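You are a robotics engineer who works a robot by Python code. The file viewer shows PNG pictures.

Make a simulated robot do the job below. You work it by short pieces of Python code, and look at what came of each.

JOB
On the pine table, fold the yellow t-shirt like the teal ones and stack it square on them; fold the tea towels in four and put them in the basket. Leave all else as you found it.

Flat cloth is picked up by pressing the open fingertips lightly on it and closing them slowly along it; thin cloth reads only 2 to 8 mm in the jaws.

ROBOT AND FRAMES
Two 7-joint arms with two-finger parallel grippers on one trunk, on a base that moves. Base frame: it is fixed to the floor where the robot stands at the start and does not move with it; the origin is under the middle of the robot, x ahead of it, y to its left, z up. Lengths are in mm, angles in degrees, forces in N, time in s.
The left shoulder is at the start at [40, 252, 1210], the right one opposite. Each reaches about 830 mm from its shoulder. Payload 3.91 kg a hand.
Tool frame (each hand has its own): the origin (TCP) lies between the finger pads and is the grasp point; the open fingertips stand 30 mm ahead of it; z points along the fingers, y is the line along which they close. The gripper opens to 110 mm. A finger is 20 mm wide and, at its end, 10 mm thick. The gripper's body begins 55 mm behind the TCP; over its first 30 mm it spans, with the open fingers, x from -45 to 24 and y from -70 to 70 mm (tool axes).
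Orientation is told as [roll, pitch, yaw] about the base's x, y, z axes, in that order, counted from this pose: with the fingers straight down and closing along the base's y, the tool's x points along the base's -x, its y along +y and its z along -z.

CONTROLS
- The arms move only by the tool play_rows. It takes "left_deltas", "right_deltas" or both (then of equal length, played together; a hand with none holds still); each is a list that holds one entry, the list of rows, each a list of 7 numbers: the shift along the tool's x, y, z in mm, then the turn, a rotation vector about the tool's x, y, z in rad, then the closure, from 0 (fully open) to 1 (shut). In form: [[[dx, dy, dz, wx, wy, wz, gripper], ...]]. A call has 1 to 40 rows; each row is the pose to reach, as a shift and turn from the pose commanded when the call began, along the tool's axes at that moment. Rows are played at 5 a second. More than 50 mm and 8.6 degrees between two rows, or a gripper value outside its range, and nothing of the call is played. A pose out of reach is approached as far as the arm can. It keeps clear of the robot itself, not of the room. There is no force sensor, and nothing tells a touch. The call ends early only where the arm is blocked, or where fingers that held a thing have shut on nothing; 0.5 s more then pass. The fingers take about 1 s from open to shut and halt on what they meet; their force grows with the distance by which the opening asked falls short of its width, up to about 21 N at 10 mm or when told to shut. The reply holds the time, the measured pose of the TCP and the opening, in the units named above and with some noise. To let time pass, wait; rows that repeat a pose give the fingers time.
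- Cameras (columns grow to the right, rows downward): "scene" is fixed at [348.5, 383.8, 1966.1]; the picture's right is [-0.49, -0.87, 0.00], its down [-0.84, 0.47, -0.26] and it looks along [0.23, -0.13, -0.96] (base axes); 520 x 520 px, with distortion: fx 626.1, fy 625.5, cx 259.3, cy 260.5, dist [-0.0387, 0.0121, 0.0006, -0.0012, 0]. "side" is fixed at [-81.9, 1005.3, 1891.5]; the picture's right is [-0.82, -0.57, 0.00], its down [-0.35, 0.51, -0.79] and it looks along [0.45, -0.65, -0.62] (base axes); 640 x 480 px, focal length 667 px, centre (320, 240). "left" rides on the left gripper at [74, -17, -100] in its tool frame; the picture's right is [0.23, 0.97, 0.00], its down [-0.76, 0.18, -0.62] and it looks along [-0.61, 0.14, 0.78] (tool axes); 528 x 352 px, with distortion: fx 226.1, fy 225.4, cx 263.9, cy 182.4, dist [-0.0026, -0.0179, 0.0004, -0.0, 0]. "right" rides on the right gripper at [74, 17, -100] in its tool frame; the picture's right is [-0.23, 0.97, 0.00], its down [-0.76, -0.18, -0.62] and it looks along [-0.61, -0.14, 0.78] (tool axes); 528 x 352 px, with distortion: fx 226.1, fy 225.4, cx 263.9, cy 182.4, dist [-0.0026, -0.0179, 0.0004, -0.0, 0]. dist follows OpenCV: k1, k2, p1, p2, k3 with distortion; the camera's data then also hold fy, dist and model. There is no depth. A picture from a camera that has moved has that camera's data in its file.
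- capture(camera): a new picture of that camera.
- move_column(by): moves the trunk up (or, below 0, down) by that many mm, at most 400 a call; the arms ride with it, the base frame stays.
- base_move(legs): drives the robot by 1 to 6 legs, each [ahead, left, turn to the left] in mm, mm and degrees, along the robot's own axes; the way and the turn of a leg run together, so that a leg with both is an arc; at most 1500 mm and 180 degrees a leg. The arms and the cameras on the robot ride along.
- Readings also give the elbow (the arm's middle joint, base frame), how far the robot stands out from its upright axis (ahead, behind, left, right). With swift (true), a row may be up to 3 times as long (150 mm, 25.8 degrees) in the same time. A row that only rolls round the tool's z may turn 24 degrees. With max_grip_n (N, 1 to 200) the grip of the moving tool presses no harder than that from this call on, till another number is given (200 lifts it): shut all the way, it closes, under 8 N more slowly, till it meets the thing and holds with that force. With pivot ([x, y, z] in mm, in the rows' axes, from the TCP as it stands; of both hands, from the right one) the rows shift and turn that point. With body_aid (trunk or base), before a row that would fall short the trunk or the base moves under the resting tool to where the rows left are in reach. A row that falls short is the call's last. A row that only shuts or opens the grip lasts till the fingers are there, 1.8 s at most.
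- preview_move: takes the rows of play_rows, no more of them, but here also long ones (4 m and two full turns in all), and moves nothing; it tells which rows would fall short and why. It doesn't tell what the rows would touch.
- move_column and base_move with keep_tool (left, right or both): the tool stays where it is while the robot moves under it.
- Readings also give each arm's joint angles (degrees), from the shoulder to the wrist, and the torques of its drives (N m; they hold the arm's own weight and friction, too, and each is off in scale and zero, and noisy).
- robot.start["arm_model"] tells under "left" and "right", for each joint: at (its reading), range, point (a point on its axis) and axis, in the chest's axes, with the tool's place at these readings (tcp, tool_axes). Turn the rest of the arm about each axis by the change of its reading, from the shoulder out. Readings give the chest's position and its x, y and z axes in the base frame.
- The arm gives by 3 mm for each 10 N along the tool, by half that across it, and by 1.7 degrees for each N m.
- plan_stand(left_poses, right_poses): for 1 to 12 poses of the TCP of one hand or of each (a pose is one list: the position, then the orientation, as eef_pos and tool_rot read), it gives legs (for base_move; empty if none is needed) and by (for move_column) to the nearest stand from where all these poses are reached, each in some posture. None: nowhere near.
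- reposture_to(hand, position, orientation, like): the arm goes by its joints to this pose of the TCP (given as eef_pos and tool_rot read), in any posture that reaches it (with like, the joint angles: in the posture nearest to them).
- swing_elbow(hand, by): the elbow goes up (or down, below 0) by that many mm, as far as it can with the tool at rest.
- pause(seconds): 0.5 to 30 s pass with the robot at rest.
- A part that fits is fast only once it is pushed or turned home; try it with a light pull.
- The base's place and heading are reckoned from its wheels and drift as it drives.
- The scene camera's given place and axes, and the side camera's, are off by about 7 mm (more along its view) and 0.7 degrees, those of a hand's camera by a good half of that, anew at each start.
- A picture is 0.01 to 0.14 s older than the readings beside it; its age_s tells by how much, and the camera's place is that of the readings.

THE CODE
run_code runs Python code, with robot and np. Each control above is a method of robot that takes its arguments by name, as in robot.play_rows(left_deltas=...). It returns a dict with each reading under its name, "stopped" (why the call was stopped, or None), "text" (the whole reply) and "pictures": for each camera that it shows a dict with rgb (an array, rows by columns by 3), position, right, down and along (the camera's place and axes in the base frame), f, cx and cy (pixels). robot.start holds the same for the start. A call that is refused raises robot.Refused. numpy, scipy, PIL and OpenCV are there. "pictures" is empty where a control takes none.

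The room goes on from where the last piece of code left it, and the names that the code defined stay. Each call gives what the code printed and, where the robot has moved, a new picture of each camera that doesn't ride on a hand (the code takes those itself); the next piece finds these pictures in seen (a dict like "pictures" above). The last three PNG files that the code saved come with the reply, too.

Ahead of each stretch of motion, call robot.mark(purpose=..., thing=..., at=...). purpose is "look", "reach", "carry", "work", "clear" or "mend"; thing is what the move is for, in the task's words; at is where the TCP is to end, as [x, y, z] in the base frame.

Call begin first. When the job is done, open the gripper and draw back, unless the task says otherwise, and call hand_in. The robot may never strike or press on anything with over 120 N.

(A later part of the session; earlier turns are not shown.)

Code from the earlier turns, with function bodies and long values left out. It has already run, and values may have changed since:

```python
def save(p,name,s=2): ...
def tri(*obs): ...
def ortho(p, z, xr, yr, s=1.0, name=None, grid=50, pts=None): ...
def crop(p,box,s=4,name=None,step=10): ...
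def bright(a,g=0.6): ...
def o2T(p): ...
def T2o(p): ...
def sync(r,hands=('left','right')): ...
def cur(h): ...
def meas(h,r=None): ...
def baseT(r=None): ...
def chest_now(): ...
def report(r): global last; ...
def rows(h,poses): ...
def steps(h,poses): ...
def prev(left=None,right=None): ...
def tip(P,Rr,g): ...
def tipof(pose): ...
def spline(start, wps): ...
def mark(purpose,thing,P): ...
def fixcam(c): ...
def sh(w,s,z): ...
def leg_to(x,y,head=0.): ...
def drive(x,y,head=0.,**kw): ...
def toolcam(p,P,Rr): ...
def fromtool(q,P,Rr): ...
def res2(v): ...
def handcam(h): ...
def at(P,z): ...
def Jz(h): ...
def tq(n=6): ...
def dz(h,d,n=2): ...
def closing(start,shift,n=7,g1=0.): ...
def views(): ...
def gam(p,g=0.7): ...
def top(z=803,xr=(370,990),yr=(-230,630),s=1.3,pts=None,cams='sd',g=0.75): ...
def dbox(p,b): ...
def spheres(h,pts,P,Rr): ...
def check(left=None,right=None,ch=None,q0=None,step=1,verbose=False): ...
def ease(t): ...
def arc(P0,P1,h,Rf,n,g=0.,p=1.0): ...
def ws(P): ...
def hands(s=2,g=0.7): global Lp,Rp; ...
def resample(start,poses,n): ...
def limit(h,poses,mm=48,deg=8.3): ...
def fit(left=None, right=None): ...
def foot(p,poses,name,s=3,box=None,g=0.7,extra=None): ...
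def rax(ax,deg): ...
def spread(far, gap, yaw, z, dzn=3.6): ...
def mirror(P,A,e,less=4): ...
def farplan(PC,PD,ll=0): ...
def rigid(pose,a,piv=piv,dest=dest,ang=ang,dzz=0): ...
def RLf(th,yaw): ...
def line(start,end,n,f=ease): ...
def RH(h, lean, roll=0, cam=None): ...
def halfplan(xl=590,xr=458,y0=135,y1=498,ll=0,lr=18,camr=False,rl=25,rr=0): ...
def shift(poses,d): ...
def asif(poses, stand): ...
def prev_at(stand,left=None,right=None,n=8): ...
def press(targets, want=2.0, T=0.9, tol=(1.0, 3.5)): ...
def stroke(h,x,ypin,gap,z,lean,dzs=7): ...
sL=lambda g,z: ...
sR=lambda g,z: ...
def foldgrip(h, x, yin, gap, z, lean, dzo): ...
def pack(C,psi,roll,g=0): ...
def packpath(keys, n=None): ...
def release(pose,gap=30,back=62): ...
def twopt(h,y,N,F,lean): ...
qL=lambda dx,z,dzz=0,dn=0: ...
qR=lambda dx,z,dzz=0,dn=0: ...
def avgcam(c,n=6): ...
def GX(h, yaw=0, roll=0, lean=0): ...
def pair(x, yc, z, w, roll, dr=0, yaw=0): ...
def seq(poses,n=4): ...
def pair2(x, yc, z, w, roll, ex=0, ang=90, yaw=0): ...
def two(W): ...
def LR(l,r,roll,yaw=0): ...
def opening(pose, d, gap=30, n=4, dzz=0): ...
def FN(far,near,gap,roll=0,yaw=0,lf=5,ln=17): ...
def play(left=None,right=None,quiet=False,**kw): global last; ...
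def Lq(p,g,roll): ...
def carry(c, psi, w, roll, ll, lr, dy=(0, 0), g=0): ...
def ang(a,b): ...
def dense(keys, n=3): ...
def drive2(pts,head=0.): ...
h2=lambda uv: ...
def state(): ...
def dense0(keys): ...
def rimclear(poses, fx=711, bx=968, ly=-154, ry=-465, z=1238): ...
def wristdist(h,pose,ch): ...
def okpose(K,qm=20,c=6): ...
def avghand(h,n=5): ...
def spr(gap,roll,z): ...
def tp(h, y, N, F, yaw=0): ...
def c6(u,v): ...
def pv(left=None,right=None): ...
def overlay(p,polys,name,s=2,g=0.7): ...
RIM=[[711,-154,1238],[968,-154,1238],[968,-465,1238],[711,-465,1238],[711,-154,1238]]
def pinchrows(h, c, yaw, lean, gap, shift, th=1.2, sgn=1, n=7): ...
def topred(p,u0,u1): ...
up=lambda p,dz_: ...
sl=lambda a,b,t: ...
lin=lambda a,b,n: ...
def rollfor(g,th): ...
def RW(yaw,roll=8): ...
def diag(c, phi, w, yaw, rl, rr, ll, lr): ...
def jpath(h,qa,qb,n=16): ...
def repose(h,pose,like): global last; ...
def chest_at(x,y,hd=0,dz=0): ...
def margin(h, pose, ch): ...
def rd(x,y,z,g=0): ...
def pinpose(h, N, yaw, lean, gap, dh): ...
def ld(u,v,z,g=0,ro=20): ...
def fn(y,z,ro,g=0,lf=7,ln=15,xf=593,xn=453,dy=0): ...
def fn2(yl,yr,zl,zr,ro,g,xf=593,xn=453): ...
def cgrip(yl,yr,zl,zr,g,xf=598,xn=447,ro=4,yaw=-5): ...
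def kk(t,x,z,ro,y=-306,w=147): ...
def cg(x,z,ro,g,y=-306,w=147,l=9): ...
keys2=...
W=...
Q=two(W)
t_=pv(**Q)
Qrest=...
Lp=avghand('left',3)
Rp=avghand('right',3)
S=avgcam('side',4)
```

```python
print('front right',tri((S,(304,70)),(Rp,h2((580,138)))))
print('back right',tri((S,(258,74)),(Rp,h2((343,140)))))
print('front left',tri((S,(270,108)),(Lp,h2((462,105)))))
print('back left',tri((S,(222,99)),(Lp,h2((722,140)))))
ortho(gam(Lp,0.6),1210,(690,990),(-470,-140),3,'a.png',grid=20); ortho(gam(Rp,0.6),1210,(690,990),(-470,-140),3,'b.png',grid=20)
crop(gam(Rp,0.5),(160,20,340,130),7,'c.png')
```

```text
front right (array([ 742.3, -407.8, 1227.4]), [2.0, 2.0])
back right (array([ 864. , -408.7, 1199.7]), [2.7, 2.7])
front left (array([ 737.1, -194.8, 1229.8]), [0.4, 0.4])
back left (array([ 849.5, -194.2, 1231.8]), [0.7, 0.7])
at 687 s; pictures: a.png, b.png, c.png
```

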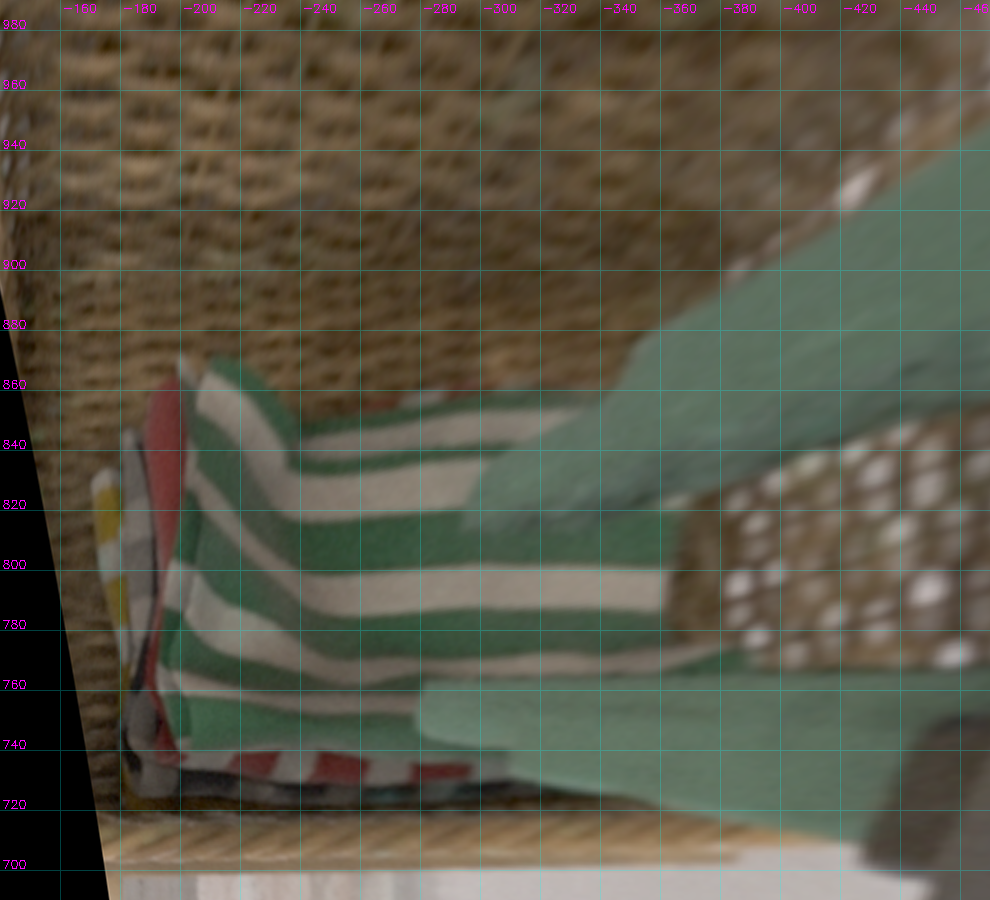

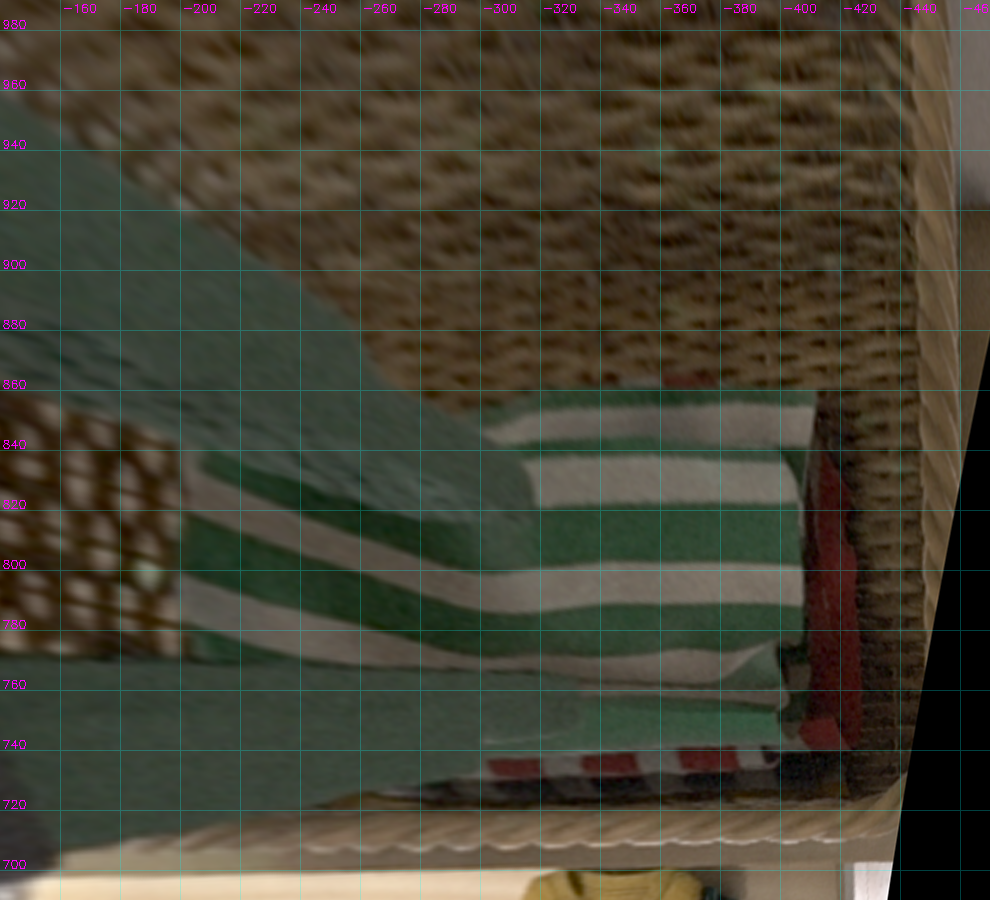

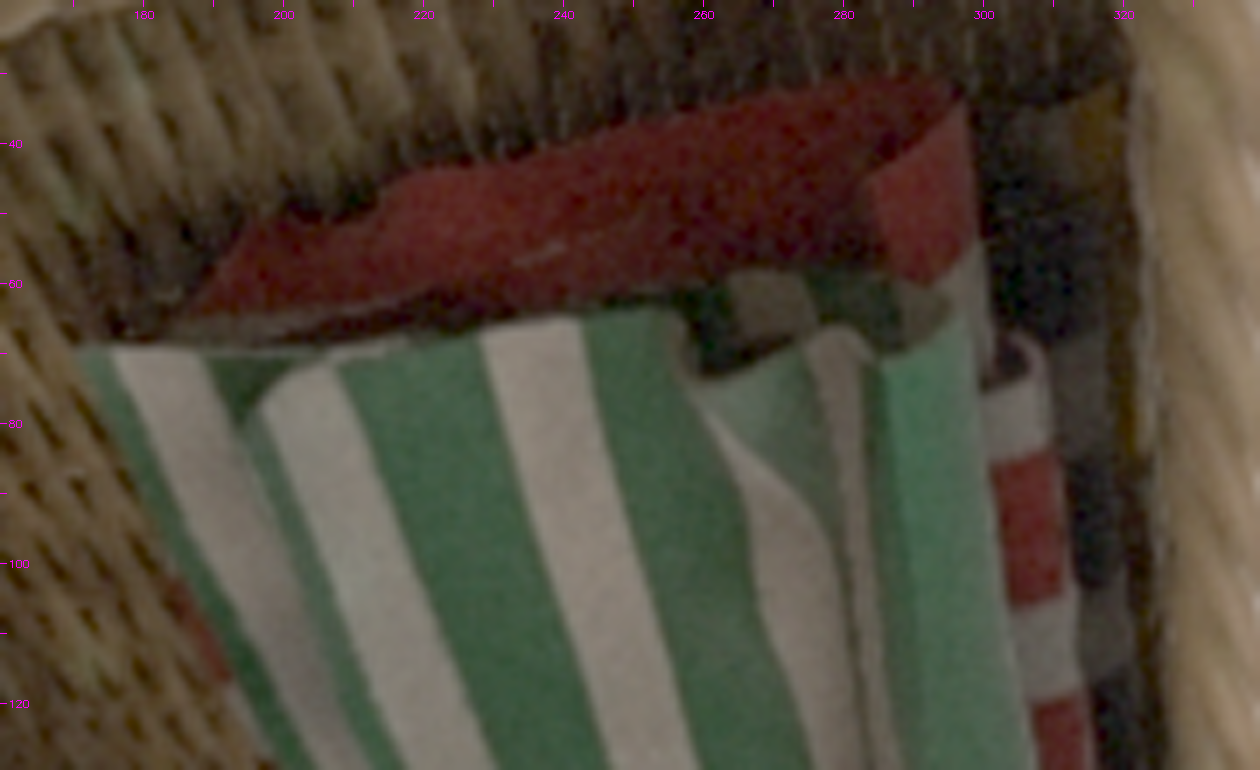

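```python
import inspect
print(state())
for k,v in Qrest.items():
    try: print(k,np.round(np.array(v),2))
    except Exception as e: print(k,v)
```

```text
(array([ 750., -306., 1290.]), np.float64(90.00000000000009), np.float64(146.99999999999997))
left [(array([ 730.83301412, -227.80696605, 1322.27316124]), array([[ 4.73460538e-02,  9.53099406e-01,  2.98931219e-01],
       [ 9.87688341e-01, -3.12250226e-16, -1.56434465e-01],
       [-1.49097596e-01,  3.02657434e-01, -9.41365171e-01]]), 24.94949494949495), (array([ 714.11955735, -227.80696605, 1325.19384603]), array([[ 4.65422041e-02,  9.54715940e-01,  2.93855912e-01],
       [ 9.87688341e-01, -3.46944695e-16, -1.56434465e-01],
       [-1.49350477e-01,  2.97518862e-01, -9.42961803e-01]]), 27.232323232323232), (array([ 696.33683628, -227.80696605, 1326.33593173]), array([[ 4.57370112e-02,  9.56304756e-01,  2.88772124e-01],
       [ 9.87688341e-01, -1.80411242e-16, -1.56434465e-01],
       [-1.49599023e-01,  2.92371705e-01, -9.44531058e-01]]), 30.0), (array([ 676.47550756, -226.21437346, 1325.42974718]), array([[ 4.47447936e-02,  9.58220961e-01,  2.82507509e-01],
       [ 9.87688341e-01, -4.12864187e-16, -1.56434465e-01],
       [-1.49898784e-01,  2.86029000e-01, -9.46423671e-01]]), 34.11616161616161), (array([ 652.16649894, -222.23289197, 1323.08589316]), array([[ 4.36049678e-02,  9.60365814e-01,  2.75310932e-01],
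       [ 9.87688341e-01, -4.19803081e-16, -1.56434465e-01],
       [-1.50234312e-01,  2.78742717e-01, -9.48542118e-01]]), 40.2020202020202), (array([ 627.0038364 , -217.05696605, 1320.01817502]), array([[ 4.24626311e-02,  9.62455255e-01,  2.68098501e-01],
       [ 9.87688341e-01, -4.68375339e-16, -1.56434465e-01],
       [-1.50561173e-01,  2.71440383e-01, -9.50605834e-01]]), 47.045454545454554), (array([ 604.58131033, -211.88104012, 1316.9412097 ]), array([[ 4.14641243e-02,  9.64232614e-01,  2.61794178e-01],
       [ 9.87688341e-01, -3.81639165e-16, -1.56434465e-01],
       [-1.50839213e-01,  2.65057475e-01, -9.52361311e-01]]), 53.43434343434343), (array([ 588.49252656, -207.89955864, 1314.57029539]), array([[ 4.07567630e-02,  9.65464214e-01,  2.57328074e-01],
       [ 9.87688341e-01, -3.88578059e-16, -1.56434465e-01],
       [-1.51031878e-01,  2.60535701e-01, -9.53577747e-01]]), 58.15656565656566), (array([ 582.3310234 , -206.30696605, 1313.6210103 ]), array([[ 4.04882189e-02,  9.65925826e-01,  2.55632553e-01],
       [ 9.87688341e-01, -3.57353036e-16, -1.56434465e-01],
       [-1.51104090e-01,  2.58819045e-01, -9.54033677e-01]]), 59.99999999999999)]
right [(array([ 730.83301412, -384.19303395, 1322.27316124]), array([[ 4.73460538e-02, -9.53099406e-01,  2.98931219e-01],
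       [-9.87688341e-01, -2.08166817e-16,  1.56434465e-01],
       [-1.49097596e-01, -3.02657434e-01, -9.41365171e-01]]), 24.94949494949495), (array([ 714.11955735, -384.19303395, 1325.19384603]), array([[ 4.65422041e-02, -9.54715940e-01,  2.93855912e-01],
       [-9.87688341e-01, -1.83880688e-16,  1.56434465e-01],
       [-1.49350477e-01, -2.97518862e-01, -9.42961803e-01]]), 27.232323232323232), (array([ 696.33683628, -384.19303395, 1326.33593173]), array([[ 4.57370112e-02, -9.56304756e-01,  2.88772124e-01],
       [-9.87688341e-01, -6.93889390e-17,  1.56434465e-01],
       [-1.49599023e-01, -2.92371705e-01, -9.44531058e-01]]), 30.0), (array([ 676.47550756, -385.78562654, 1325.42974718]), array([[ 4.47447936e-02, -9.58220961e-01,  2.82507509e-01],
       [-9.87688341e-01, -2.49800181e-16,  1.56434465e-01],
       [-1.49898784e-01, -2.86029000e-01, -9.46423671e-01]]), 34.11616161616161), (array([ 652.16649894, -389.76710803, 1323.08589316]), array([[ 4.36049678e-02, -9.60365814e-01,  2.75310932e-01],
       [-9.87688341e-01, -2.60208521e-16,  1.56434465e-01],
       [-1.50234312e-01, -2.78742717e-01, -9.48542118e-01]]), 40.2020202020202), (array([ 627.0038364 , -394.94303395, 1320.01817502]), array([[ 4.24626311e-02, -9.62455255e-01,  2.68098501e-01],
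       [-9.87688341e-01, -2.42861287e-17,  1.56434465e-01],
       [-1.50561173e-01, -2.71440383e-01, -9.50605834e-01]]), 47.045454545454554), (array([ 604.58131033, -400.11895988, 1316.9412097 ]), array([[ 4.14641243e-02, -9.64232614e-01,  2.61794178e-01],
       [-9.87688341e-01, -2.15105711e-16,  1.56434465e-01],
       [-1.50839213e-01, -2.65057475e-01, -9.52361311e-01]]), 53.43434343434343), (array([ 588.49252656, -404.10044136, 1314.57029539]), array([[ 4.07567630e-02, -9.65464214e-01,  2.57328074e-01],
       [-9.87688341e-01, -5.55111512e-17,  1.56434465e-01],
       [-1.51031878e-01, -2.60535701e-01, -9.53577747e-01]]), 58.15656565656566), (array([ 582.3310234 , -405.69303395, 1313.6210103 ]), array([[ 4.04882189e-02, -9.65925826e-01,  2.55632553e-01],
       [-9.87688341e-01, -1.97758476e-16,  1.56434465e-01],
       [-1.51104090e-01, -2.58819045e-01, -9.54033677e-01]]), 59.99999999999999)]
at 687 s; pictures: none, as the robot has not moved
```

```python
from PIL import Image
pl=avghand('left'); pr=avghand('right'); ps=avgcam('side')
save(gam(pl),'l.png',2); save(gam(pr),'r.png',2); save(ps,'s.png',2)
```

```text
at 687 s; pictures: l.png, r.png, s.png
```

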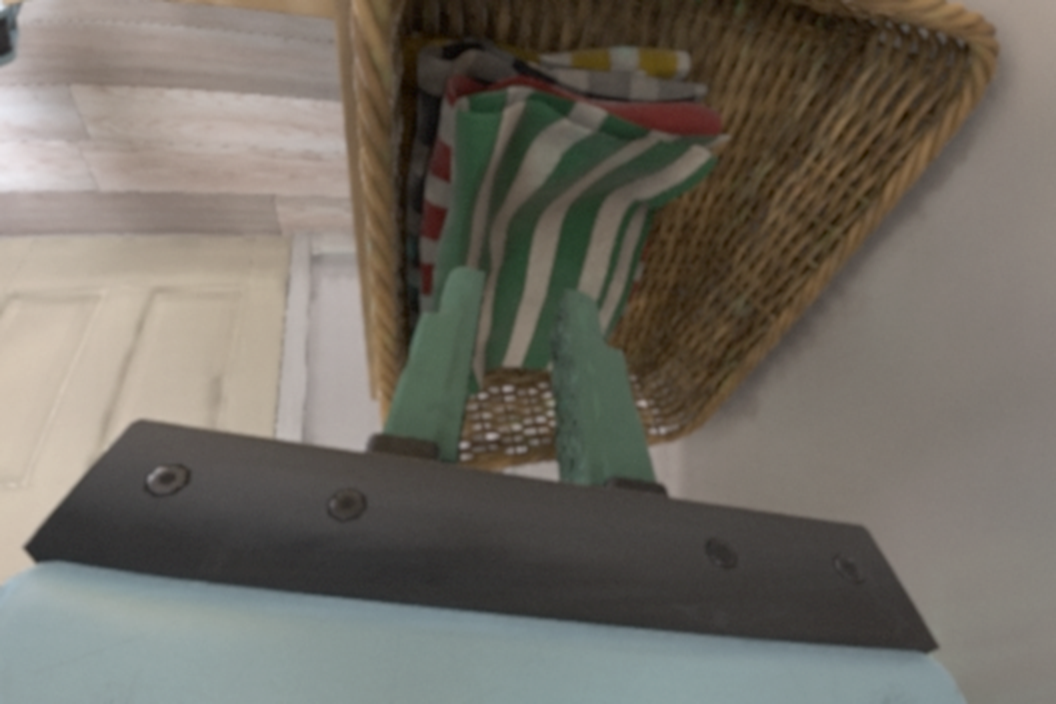

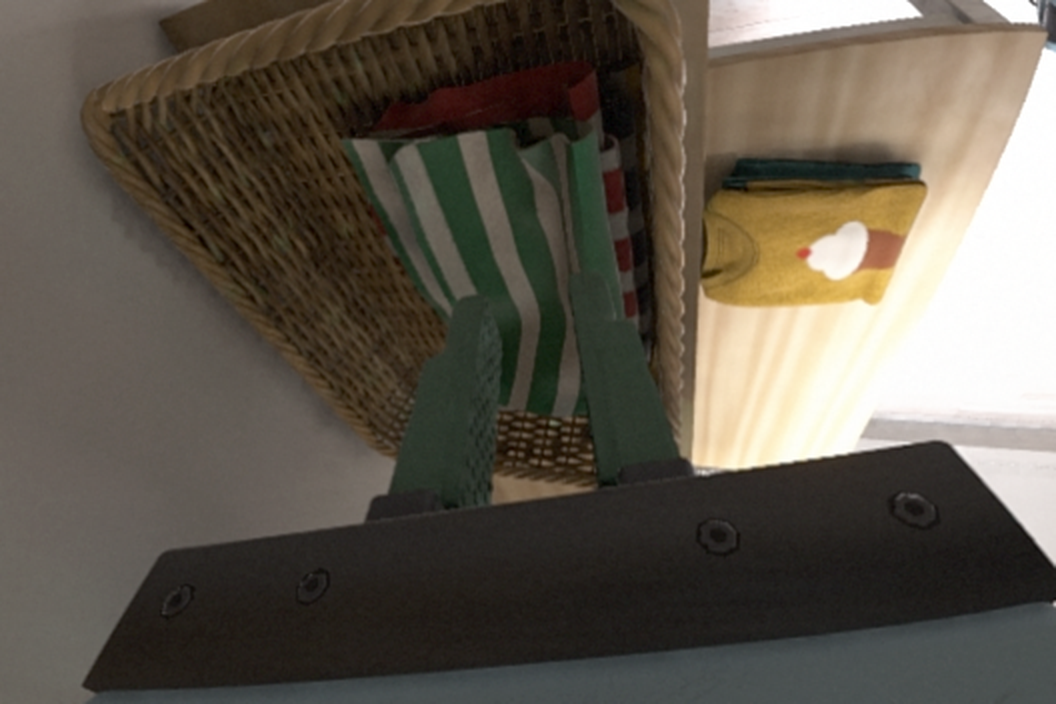

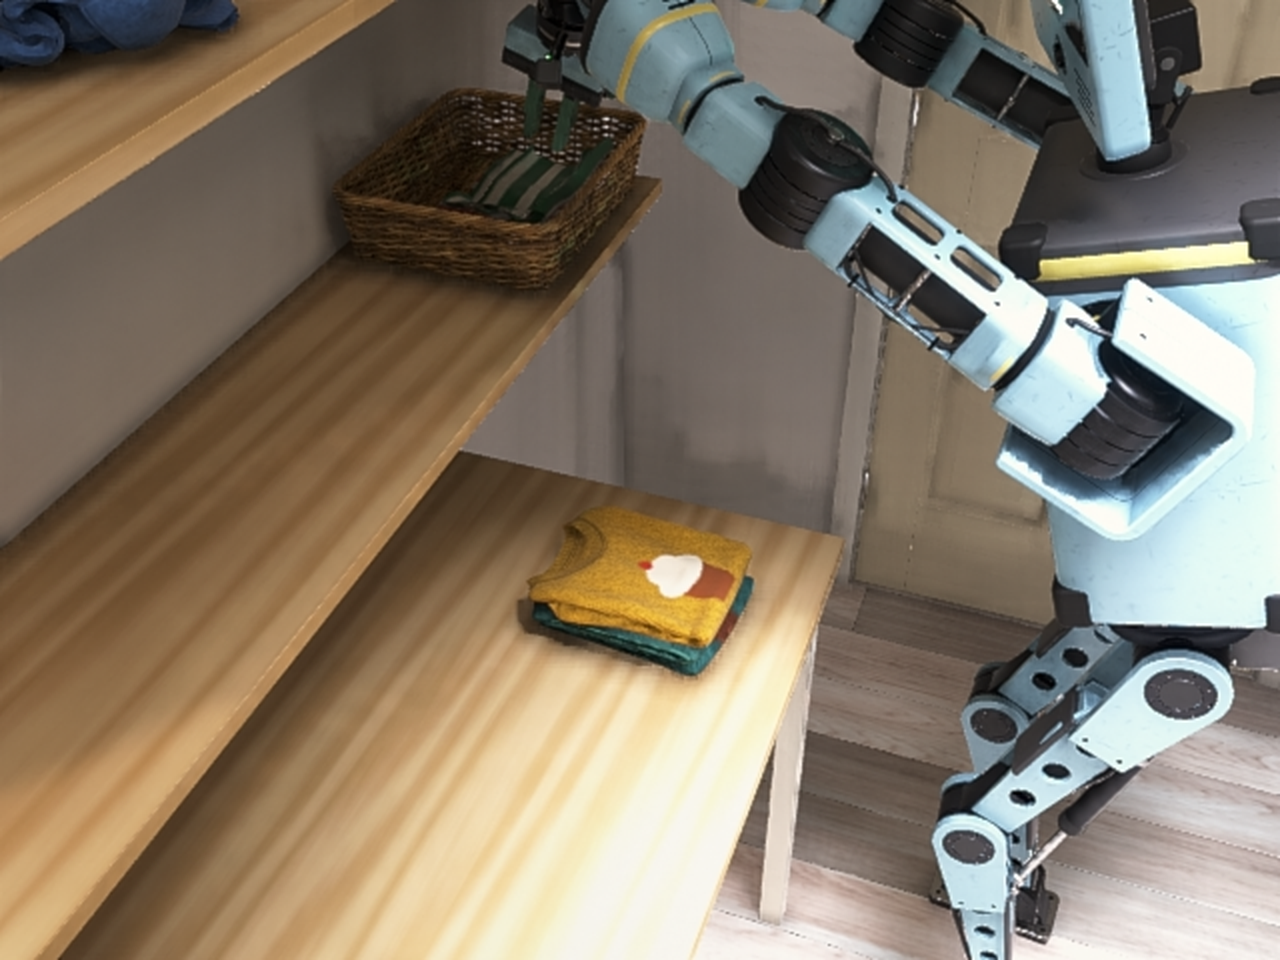

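```python
Q=two([(0.6,cg(705,1298,17,40)),(1.8,cg(570,1285,15,108,w=200))])
print(type(Q))
Q=Q if isinstance(Q,dict) else dict(left=Q[0],right=Q[1])
print(pv(**Q))
for h in Q: print(h,steps(h,Q[h]),[ (np.round(tipof(p)).tolist(),round(p[2])) for p in Q[h]])
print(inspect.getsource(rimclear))
```

```text
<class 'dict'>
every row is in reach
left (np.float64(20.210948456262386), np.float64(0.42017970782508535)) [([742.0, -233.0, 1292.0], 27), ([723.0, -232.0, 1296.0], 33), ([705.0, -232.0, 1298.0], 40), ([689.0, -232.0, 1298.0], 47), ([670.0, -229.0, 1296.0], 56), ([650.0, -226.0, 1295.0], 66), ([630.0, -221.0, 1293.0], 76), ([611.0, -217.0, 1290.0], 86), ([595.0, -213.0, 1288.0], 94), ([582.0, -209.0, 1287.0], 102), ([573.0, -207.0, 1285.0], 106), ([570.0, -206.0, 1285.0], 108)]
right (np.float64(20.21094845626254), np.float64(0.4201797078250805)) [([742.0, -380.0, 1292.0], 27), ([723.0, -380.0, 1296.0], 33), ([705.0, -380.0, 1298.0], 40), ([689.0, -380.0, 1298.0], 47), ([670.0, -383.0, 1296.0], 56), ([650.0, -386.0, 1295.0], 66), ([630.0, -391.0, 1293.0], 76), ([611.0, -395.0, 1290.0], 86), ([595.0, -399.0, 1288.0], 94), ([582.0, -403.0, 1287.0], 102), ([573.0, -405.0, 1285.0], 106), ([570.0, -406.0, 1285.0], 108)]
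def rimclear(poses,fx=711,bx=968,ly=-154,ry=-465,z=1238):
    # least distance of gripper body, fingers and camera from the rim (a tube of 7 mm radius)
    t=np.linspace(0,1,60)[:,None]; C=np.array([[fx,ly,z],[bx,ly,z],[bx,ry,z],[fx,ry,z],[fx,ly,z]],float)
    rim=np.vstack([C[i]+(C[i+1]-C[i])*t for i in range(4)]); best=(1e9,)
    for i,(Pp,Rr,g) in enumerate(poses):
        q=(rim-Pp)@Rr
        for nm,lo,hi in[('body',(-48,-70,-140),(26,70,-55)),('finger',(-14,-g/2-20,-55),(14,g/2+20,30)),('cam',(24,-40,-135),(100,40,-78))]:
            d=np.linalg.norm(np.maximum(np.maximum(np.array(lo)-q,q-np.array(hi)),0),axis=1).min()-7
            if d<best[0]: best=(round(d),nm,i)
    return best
at 687 s; pictures: scene, side
```

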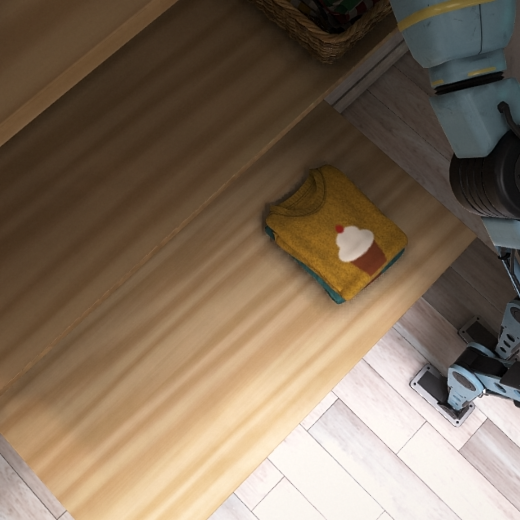

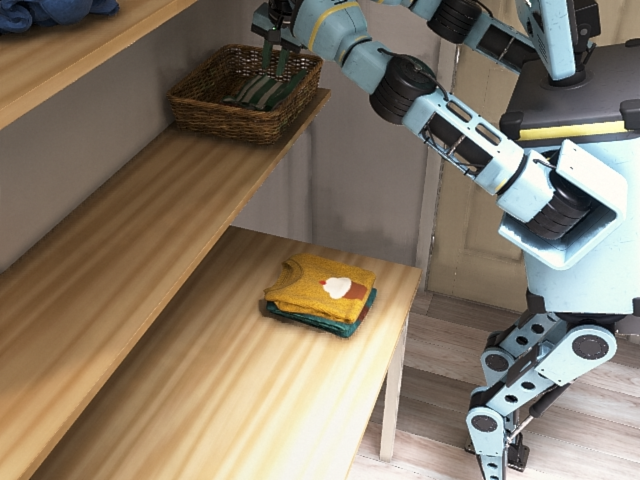

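```python
cl=[rimclear(Q[h],fx=707) for h in Q]; print(cl)
assert min(c[0] for c in cl)>15
mark('clear','tea towels in the basket',Q['left'][-1][0])
r=play(**Q)
pl=avghand('left'); pr=avghand('right'); ps=avgcam('side')
save(gam(pl),'l.png',2); save(gam(pr),'r.png',2); crop(gam(ps),(150,20,350,170),6,'s.png')
```

```text
[(35, 'finger', 0), (35, 'finger', 0)]
t 689.5 stopped None base [ 9.110e+01 -3.126e+02 -3.000e-01] chest z 1219.4
  left tip [ 570.6 -207.1 1286. ] err [ 0.5 -1.2  1. ] ang 0.3 gap 105.7 elb [ 387.   80. 1373.] q [138  30 -82  91 108 -97 -25] tq [15.21, -1.17, 6.23, -2.9, -0.14, 0.17, 0.06]
  right tip [ 571.5 -407.3 1285.4] err [ 1.5 -1.2  0.4] ang 0.3 gap 106.1 elb [ 408. -690. 1348.] q [ 132   27  -73   90  102 -103  -23] tq [14.47, -0.47, 8.47, -1.21, -0.09, 0.03, -0.28]
at 689 s; pictures: scene, side, l.png, r.png, s.png
```

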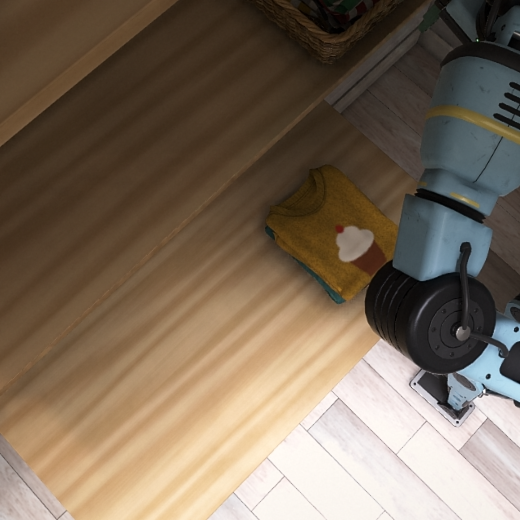

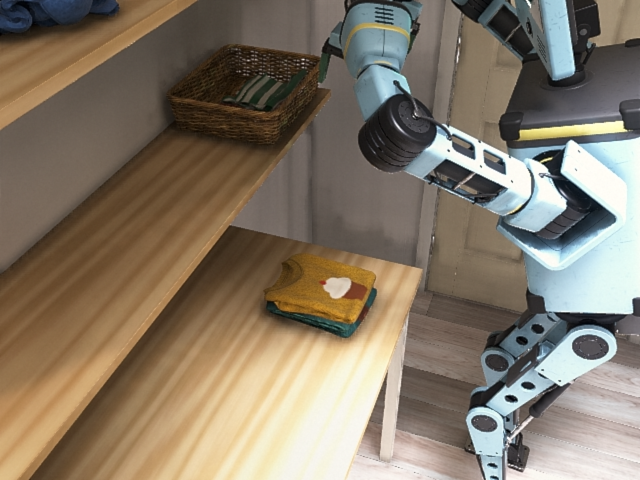

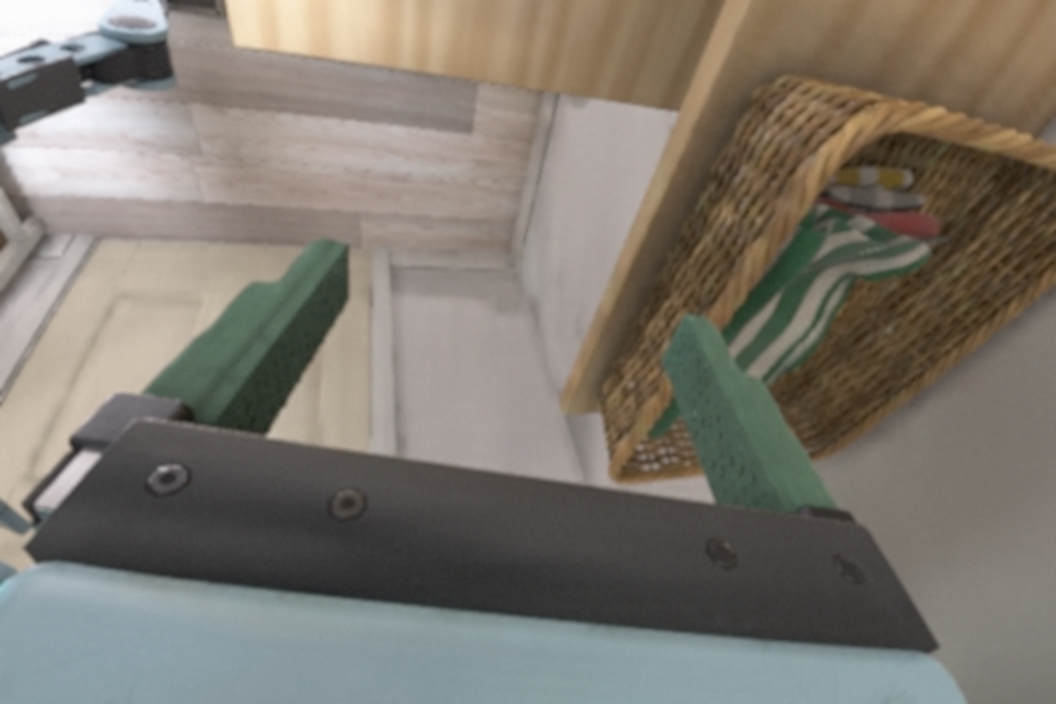

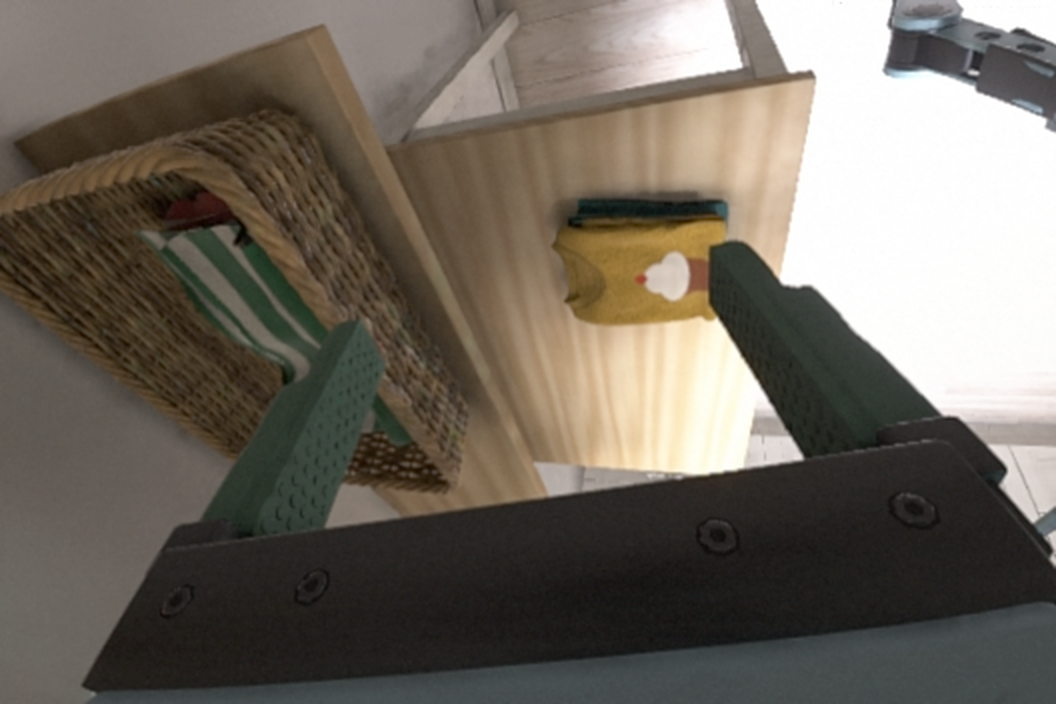

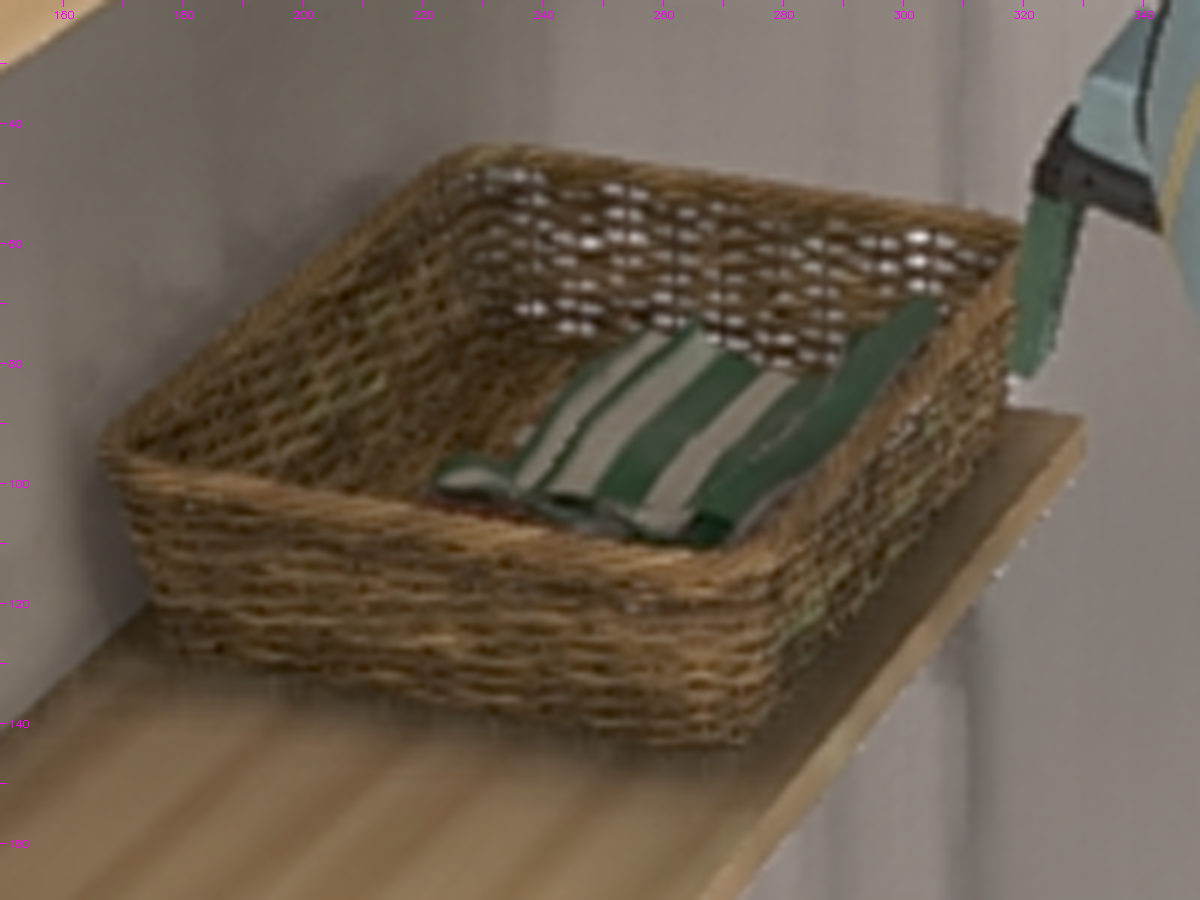

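```python
s0=robot.start['pictures']
print(s0.keys())
a=np.hstack([s0['side']['rgb'],ps['rgb']]); Image.fromarray(a).resize((1920,720),Image.LANCZOS).save('cmp_side.png')
pc=avgcam('scene')
b=np.hstack([s0['scene']['rgb'],pc['rgb']]); Image.fromarray(bright(b,0.75)).resize((1820,910),Image.LANCZOS).save('cmp_scene.png')
crop(ps,(245,235,395,350),8,'shirt.png')
```

```text
dict_keys(['scene', 'right', 'left', 'side'])
at 689 s; pictures: cmp_side.png, cmp_scene.png, shirt.png
```

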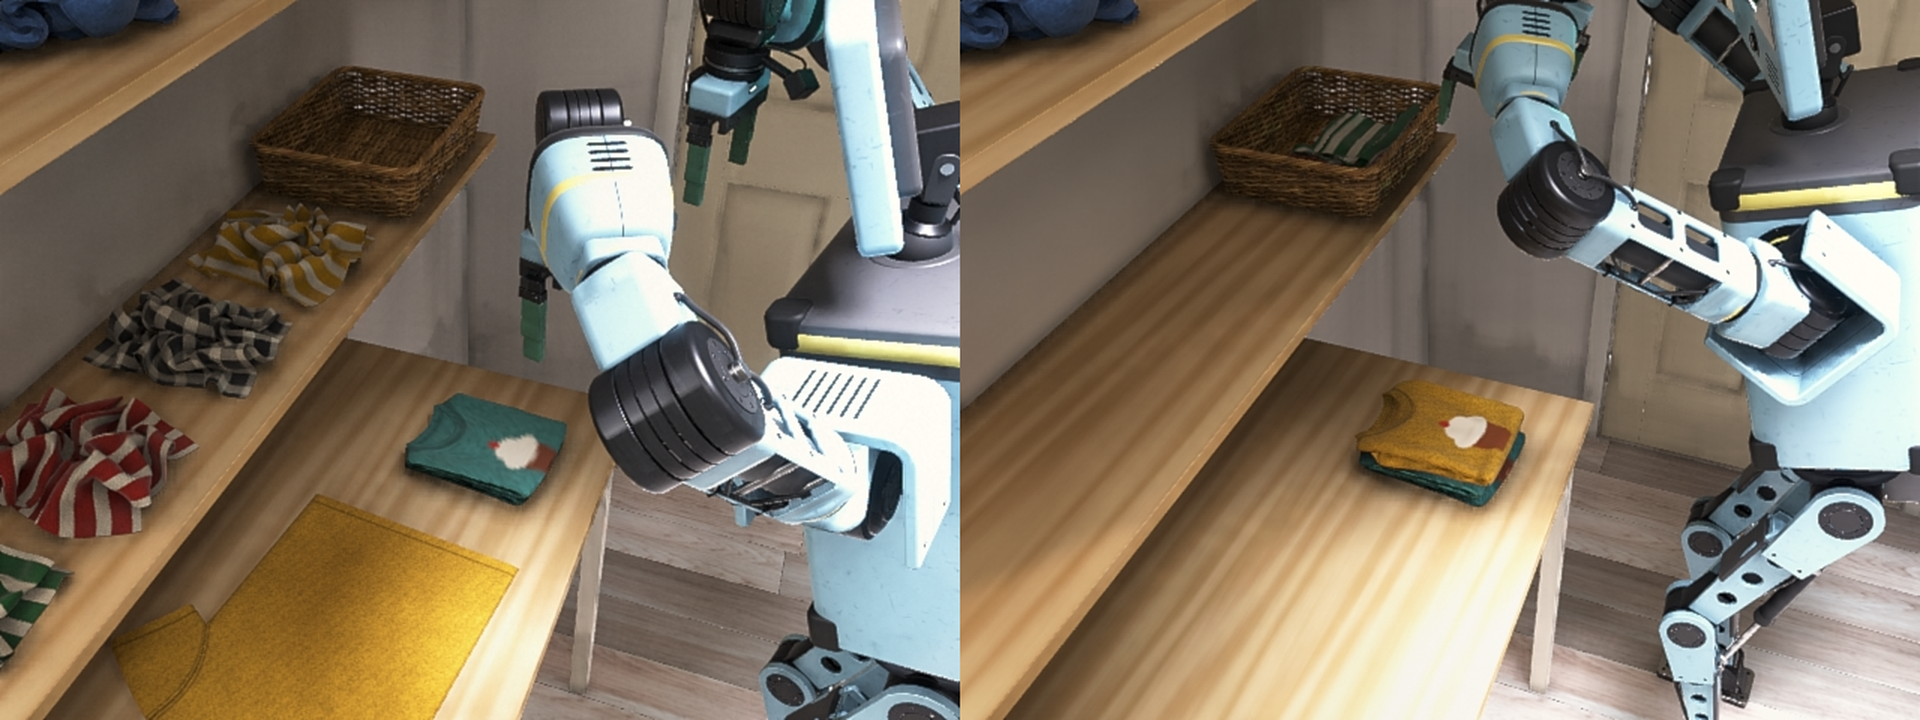

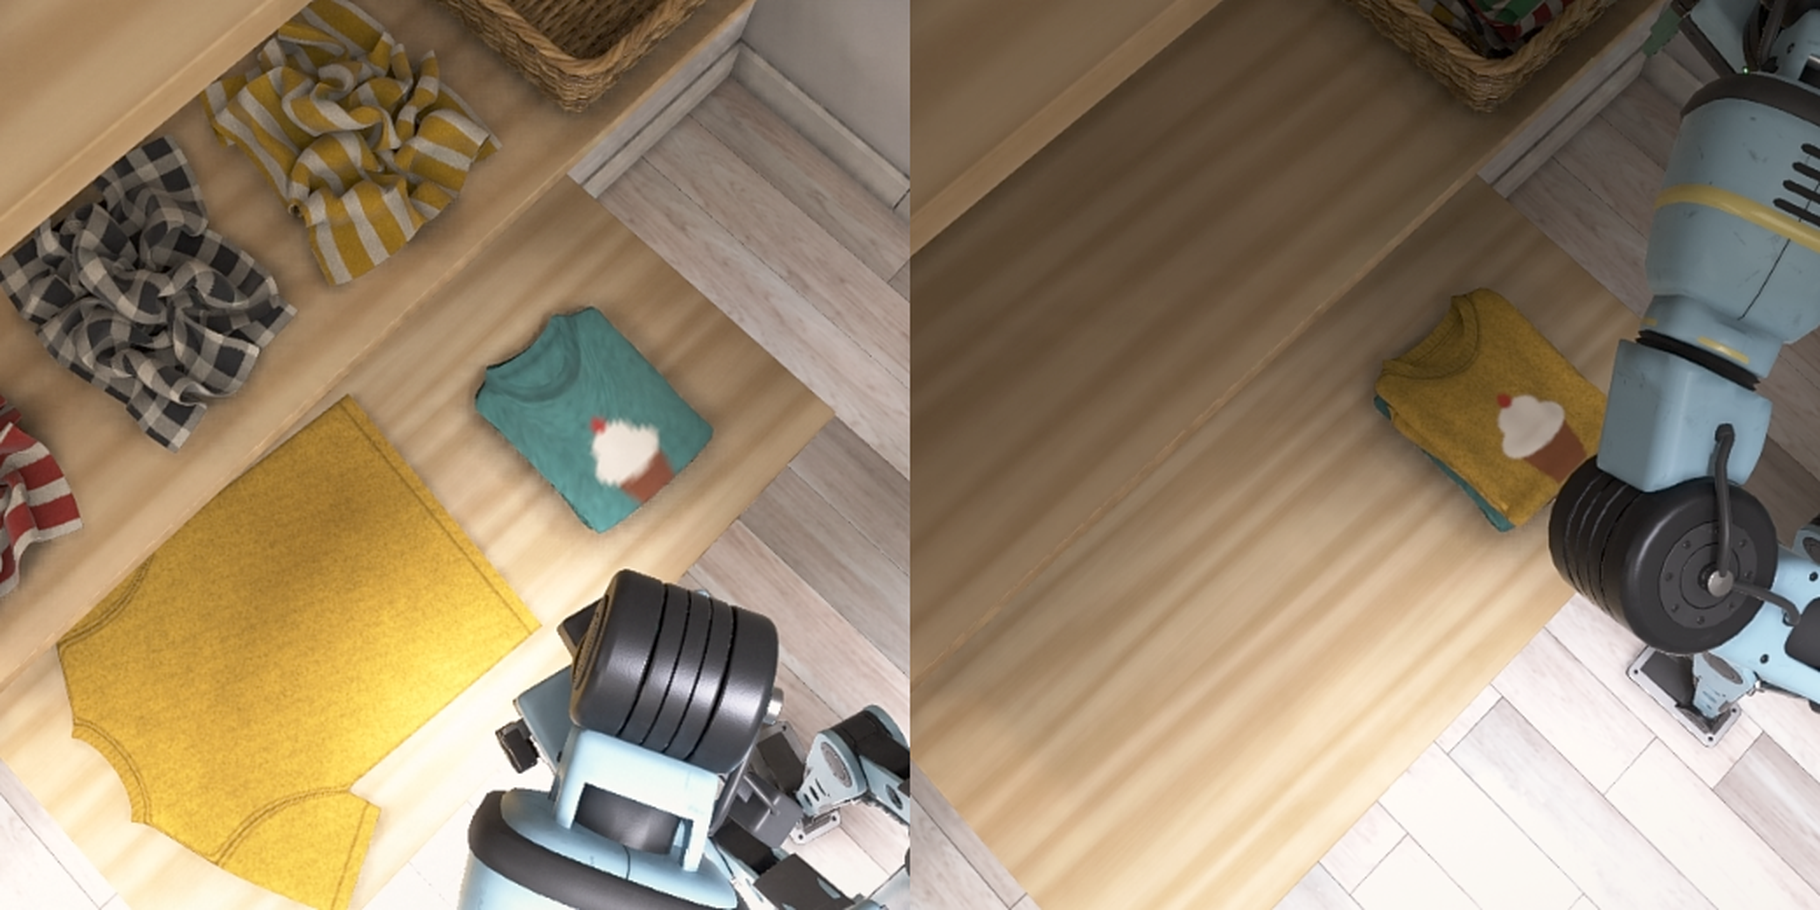

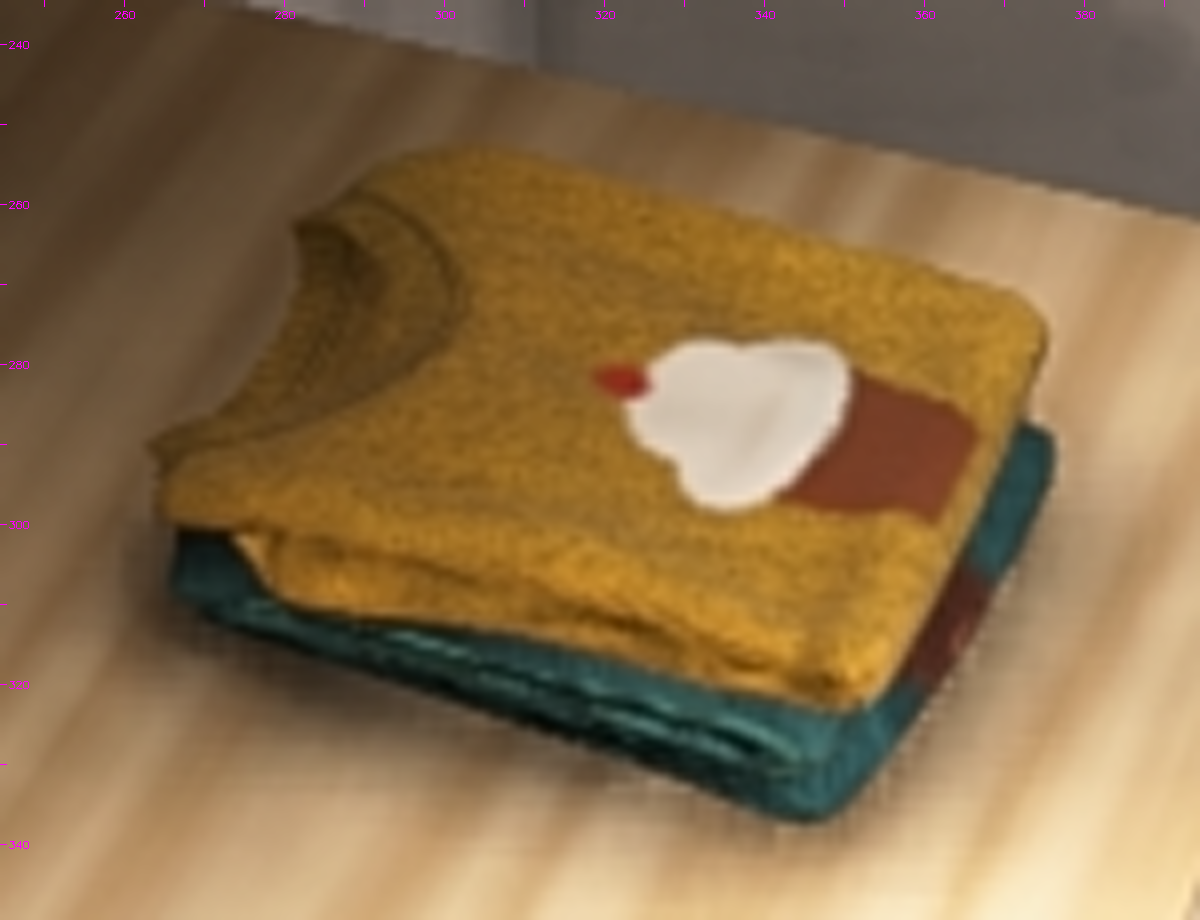

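Request:
hand_in()

```text
Handed in.
```

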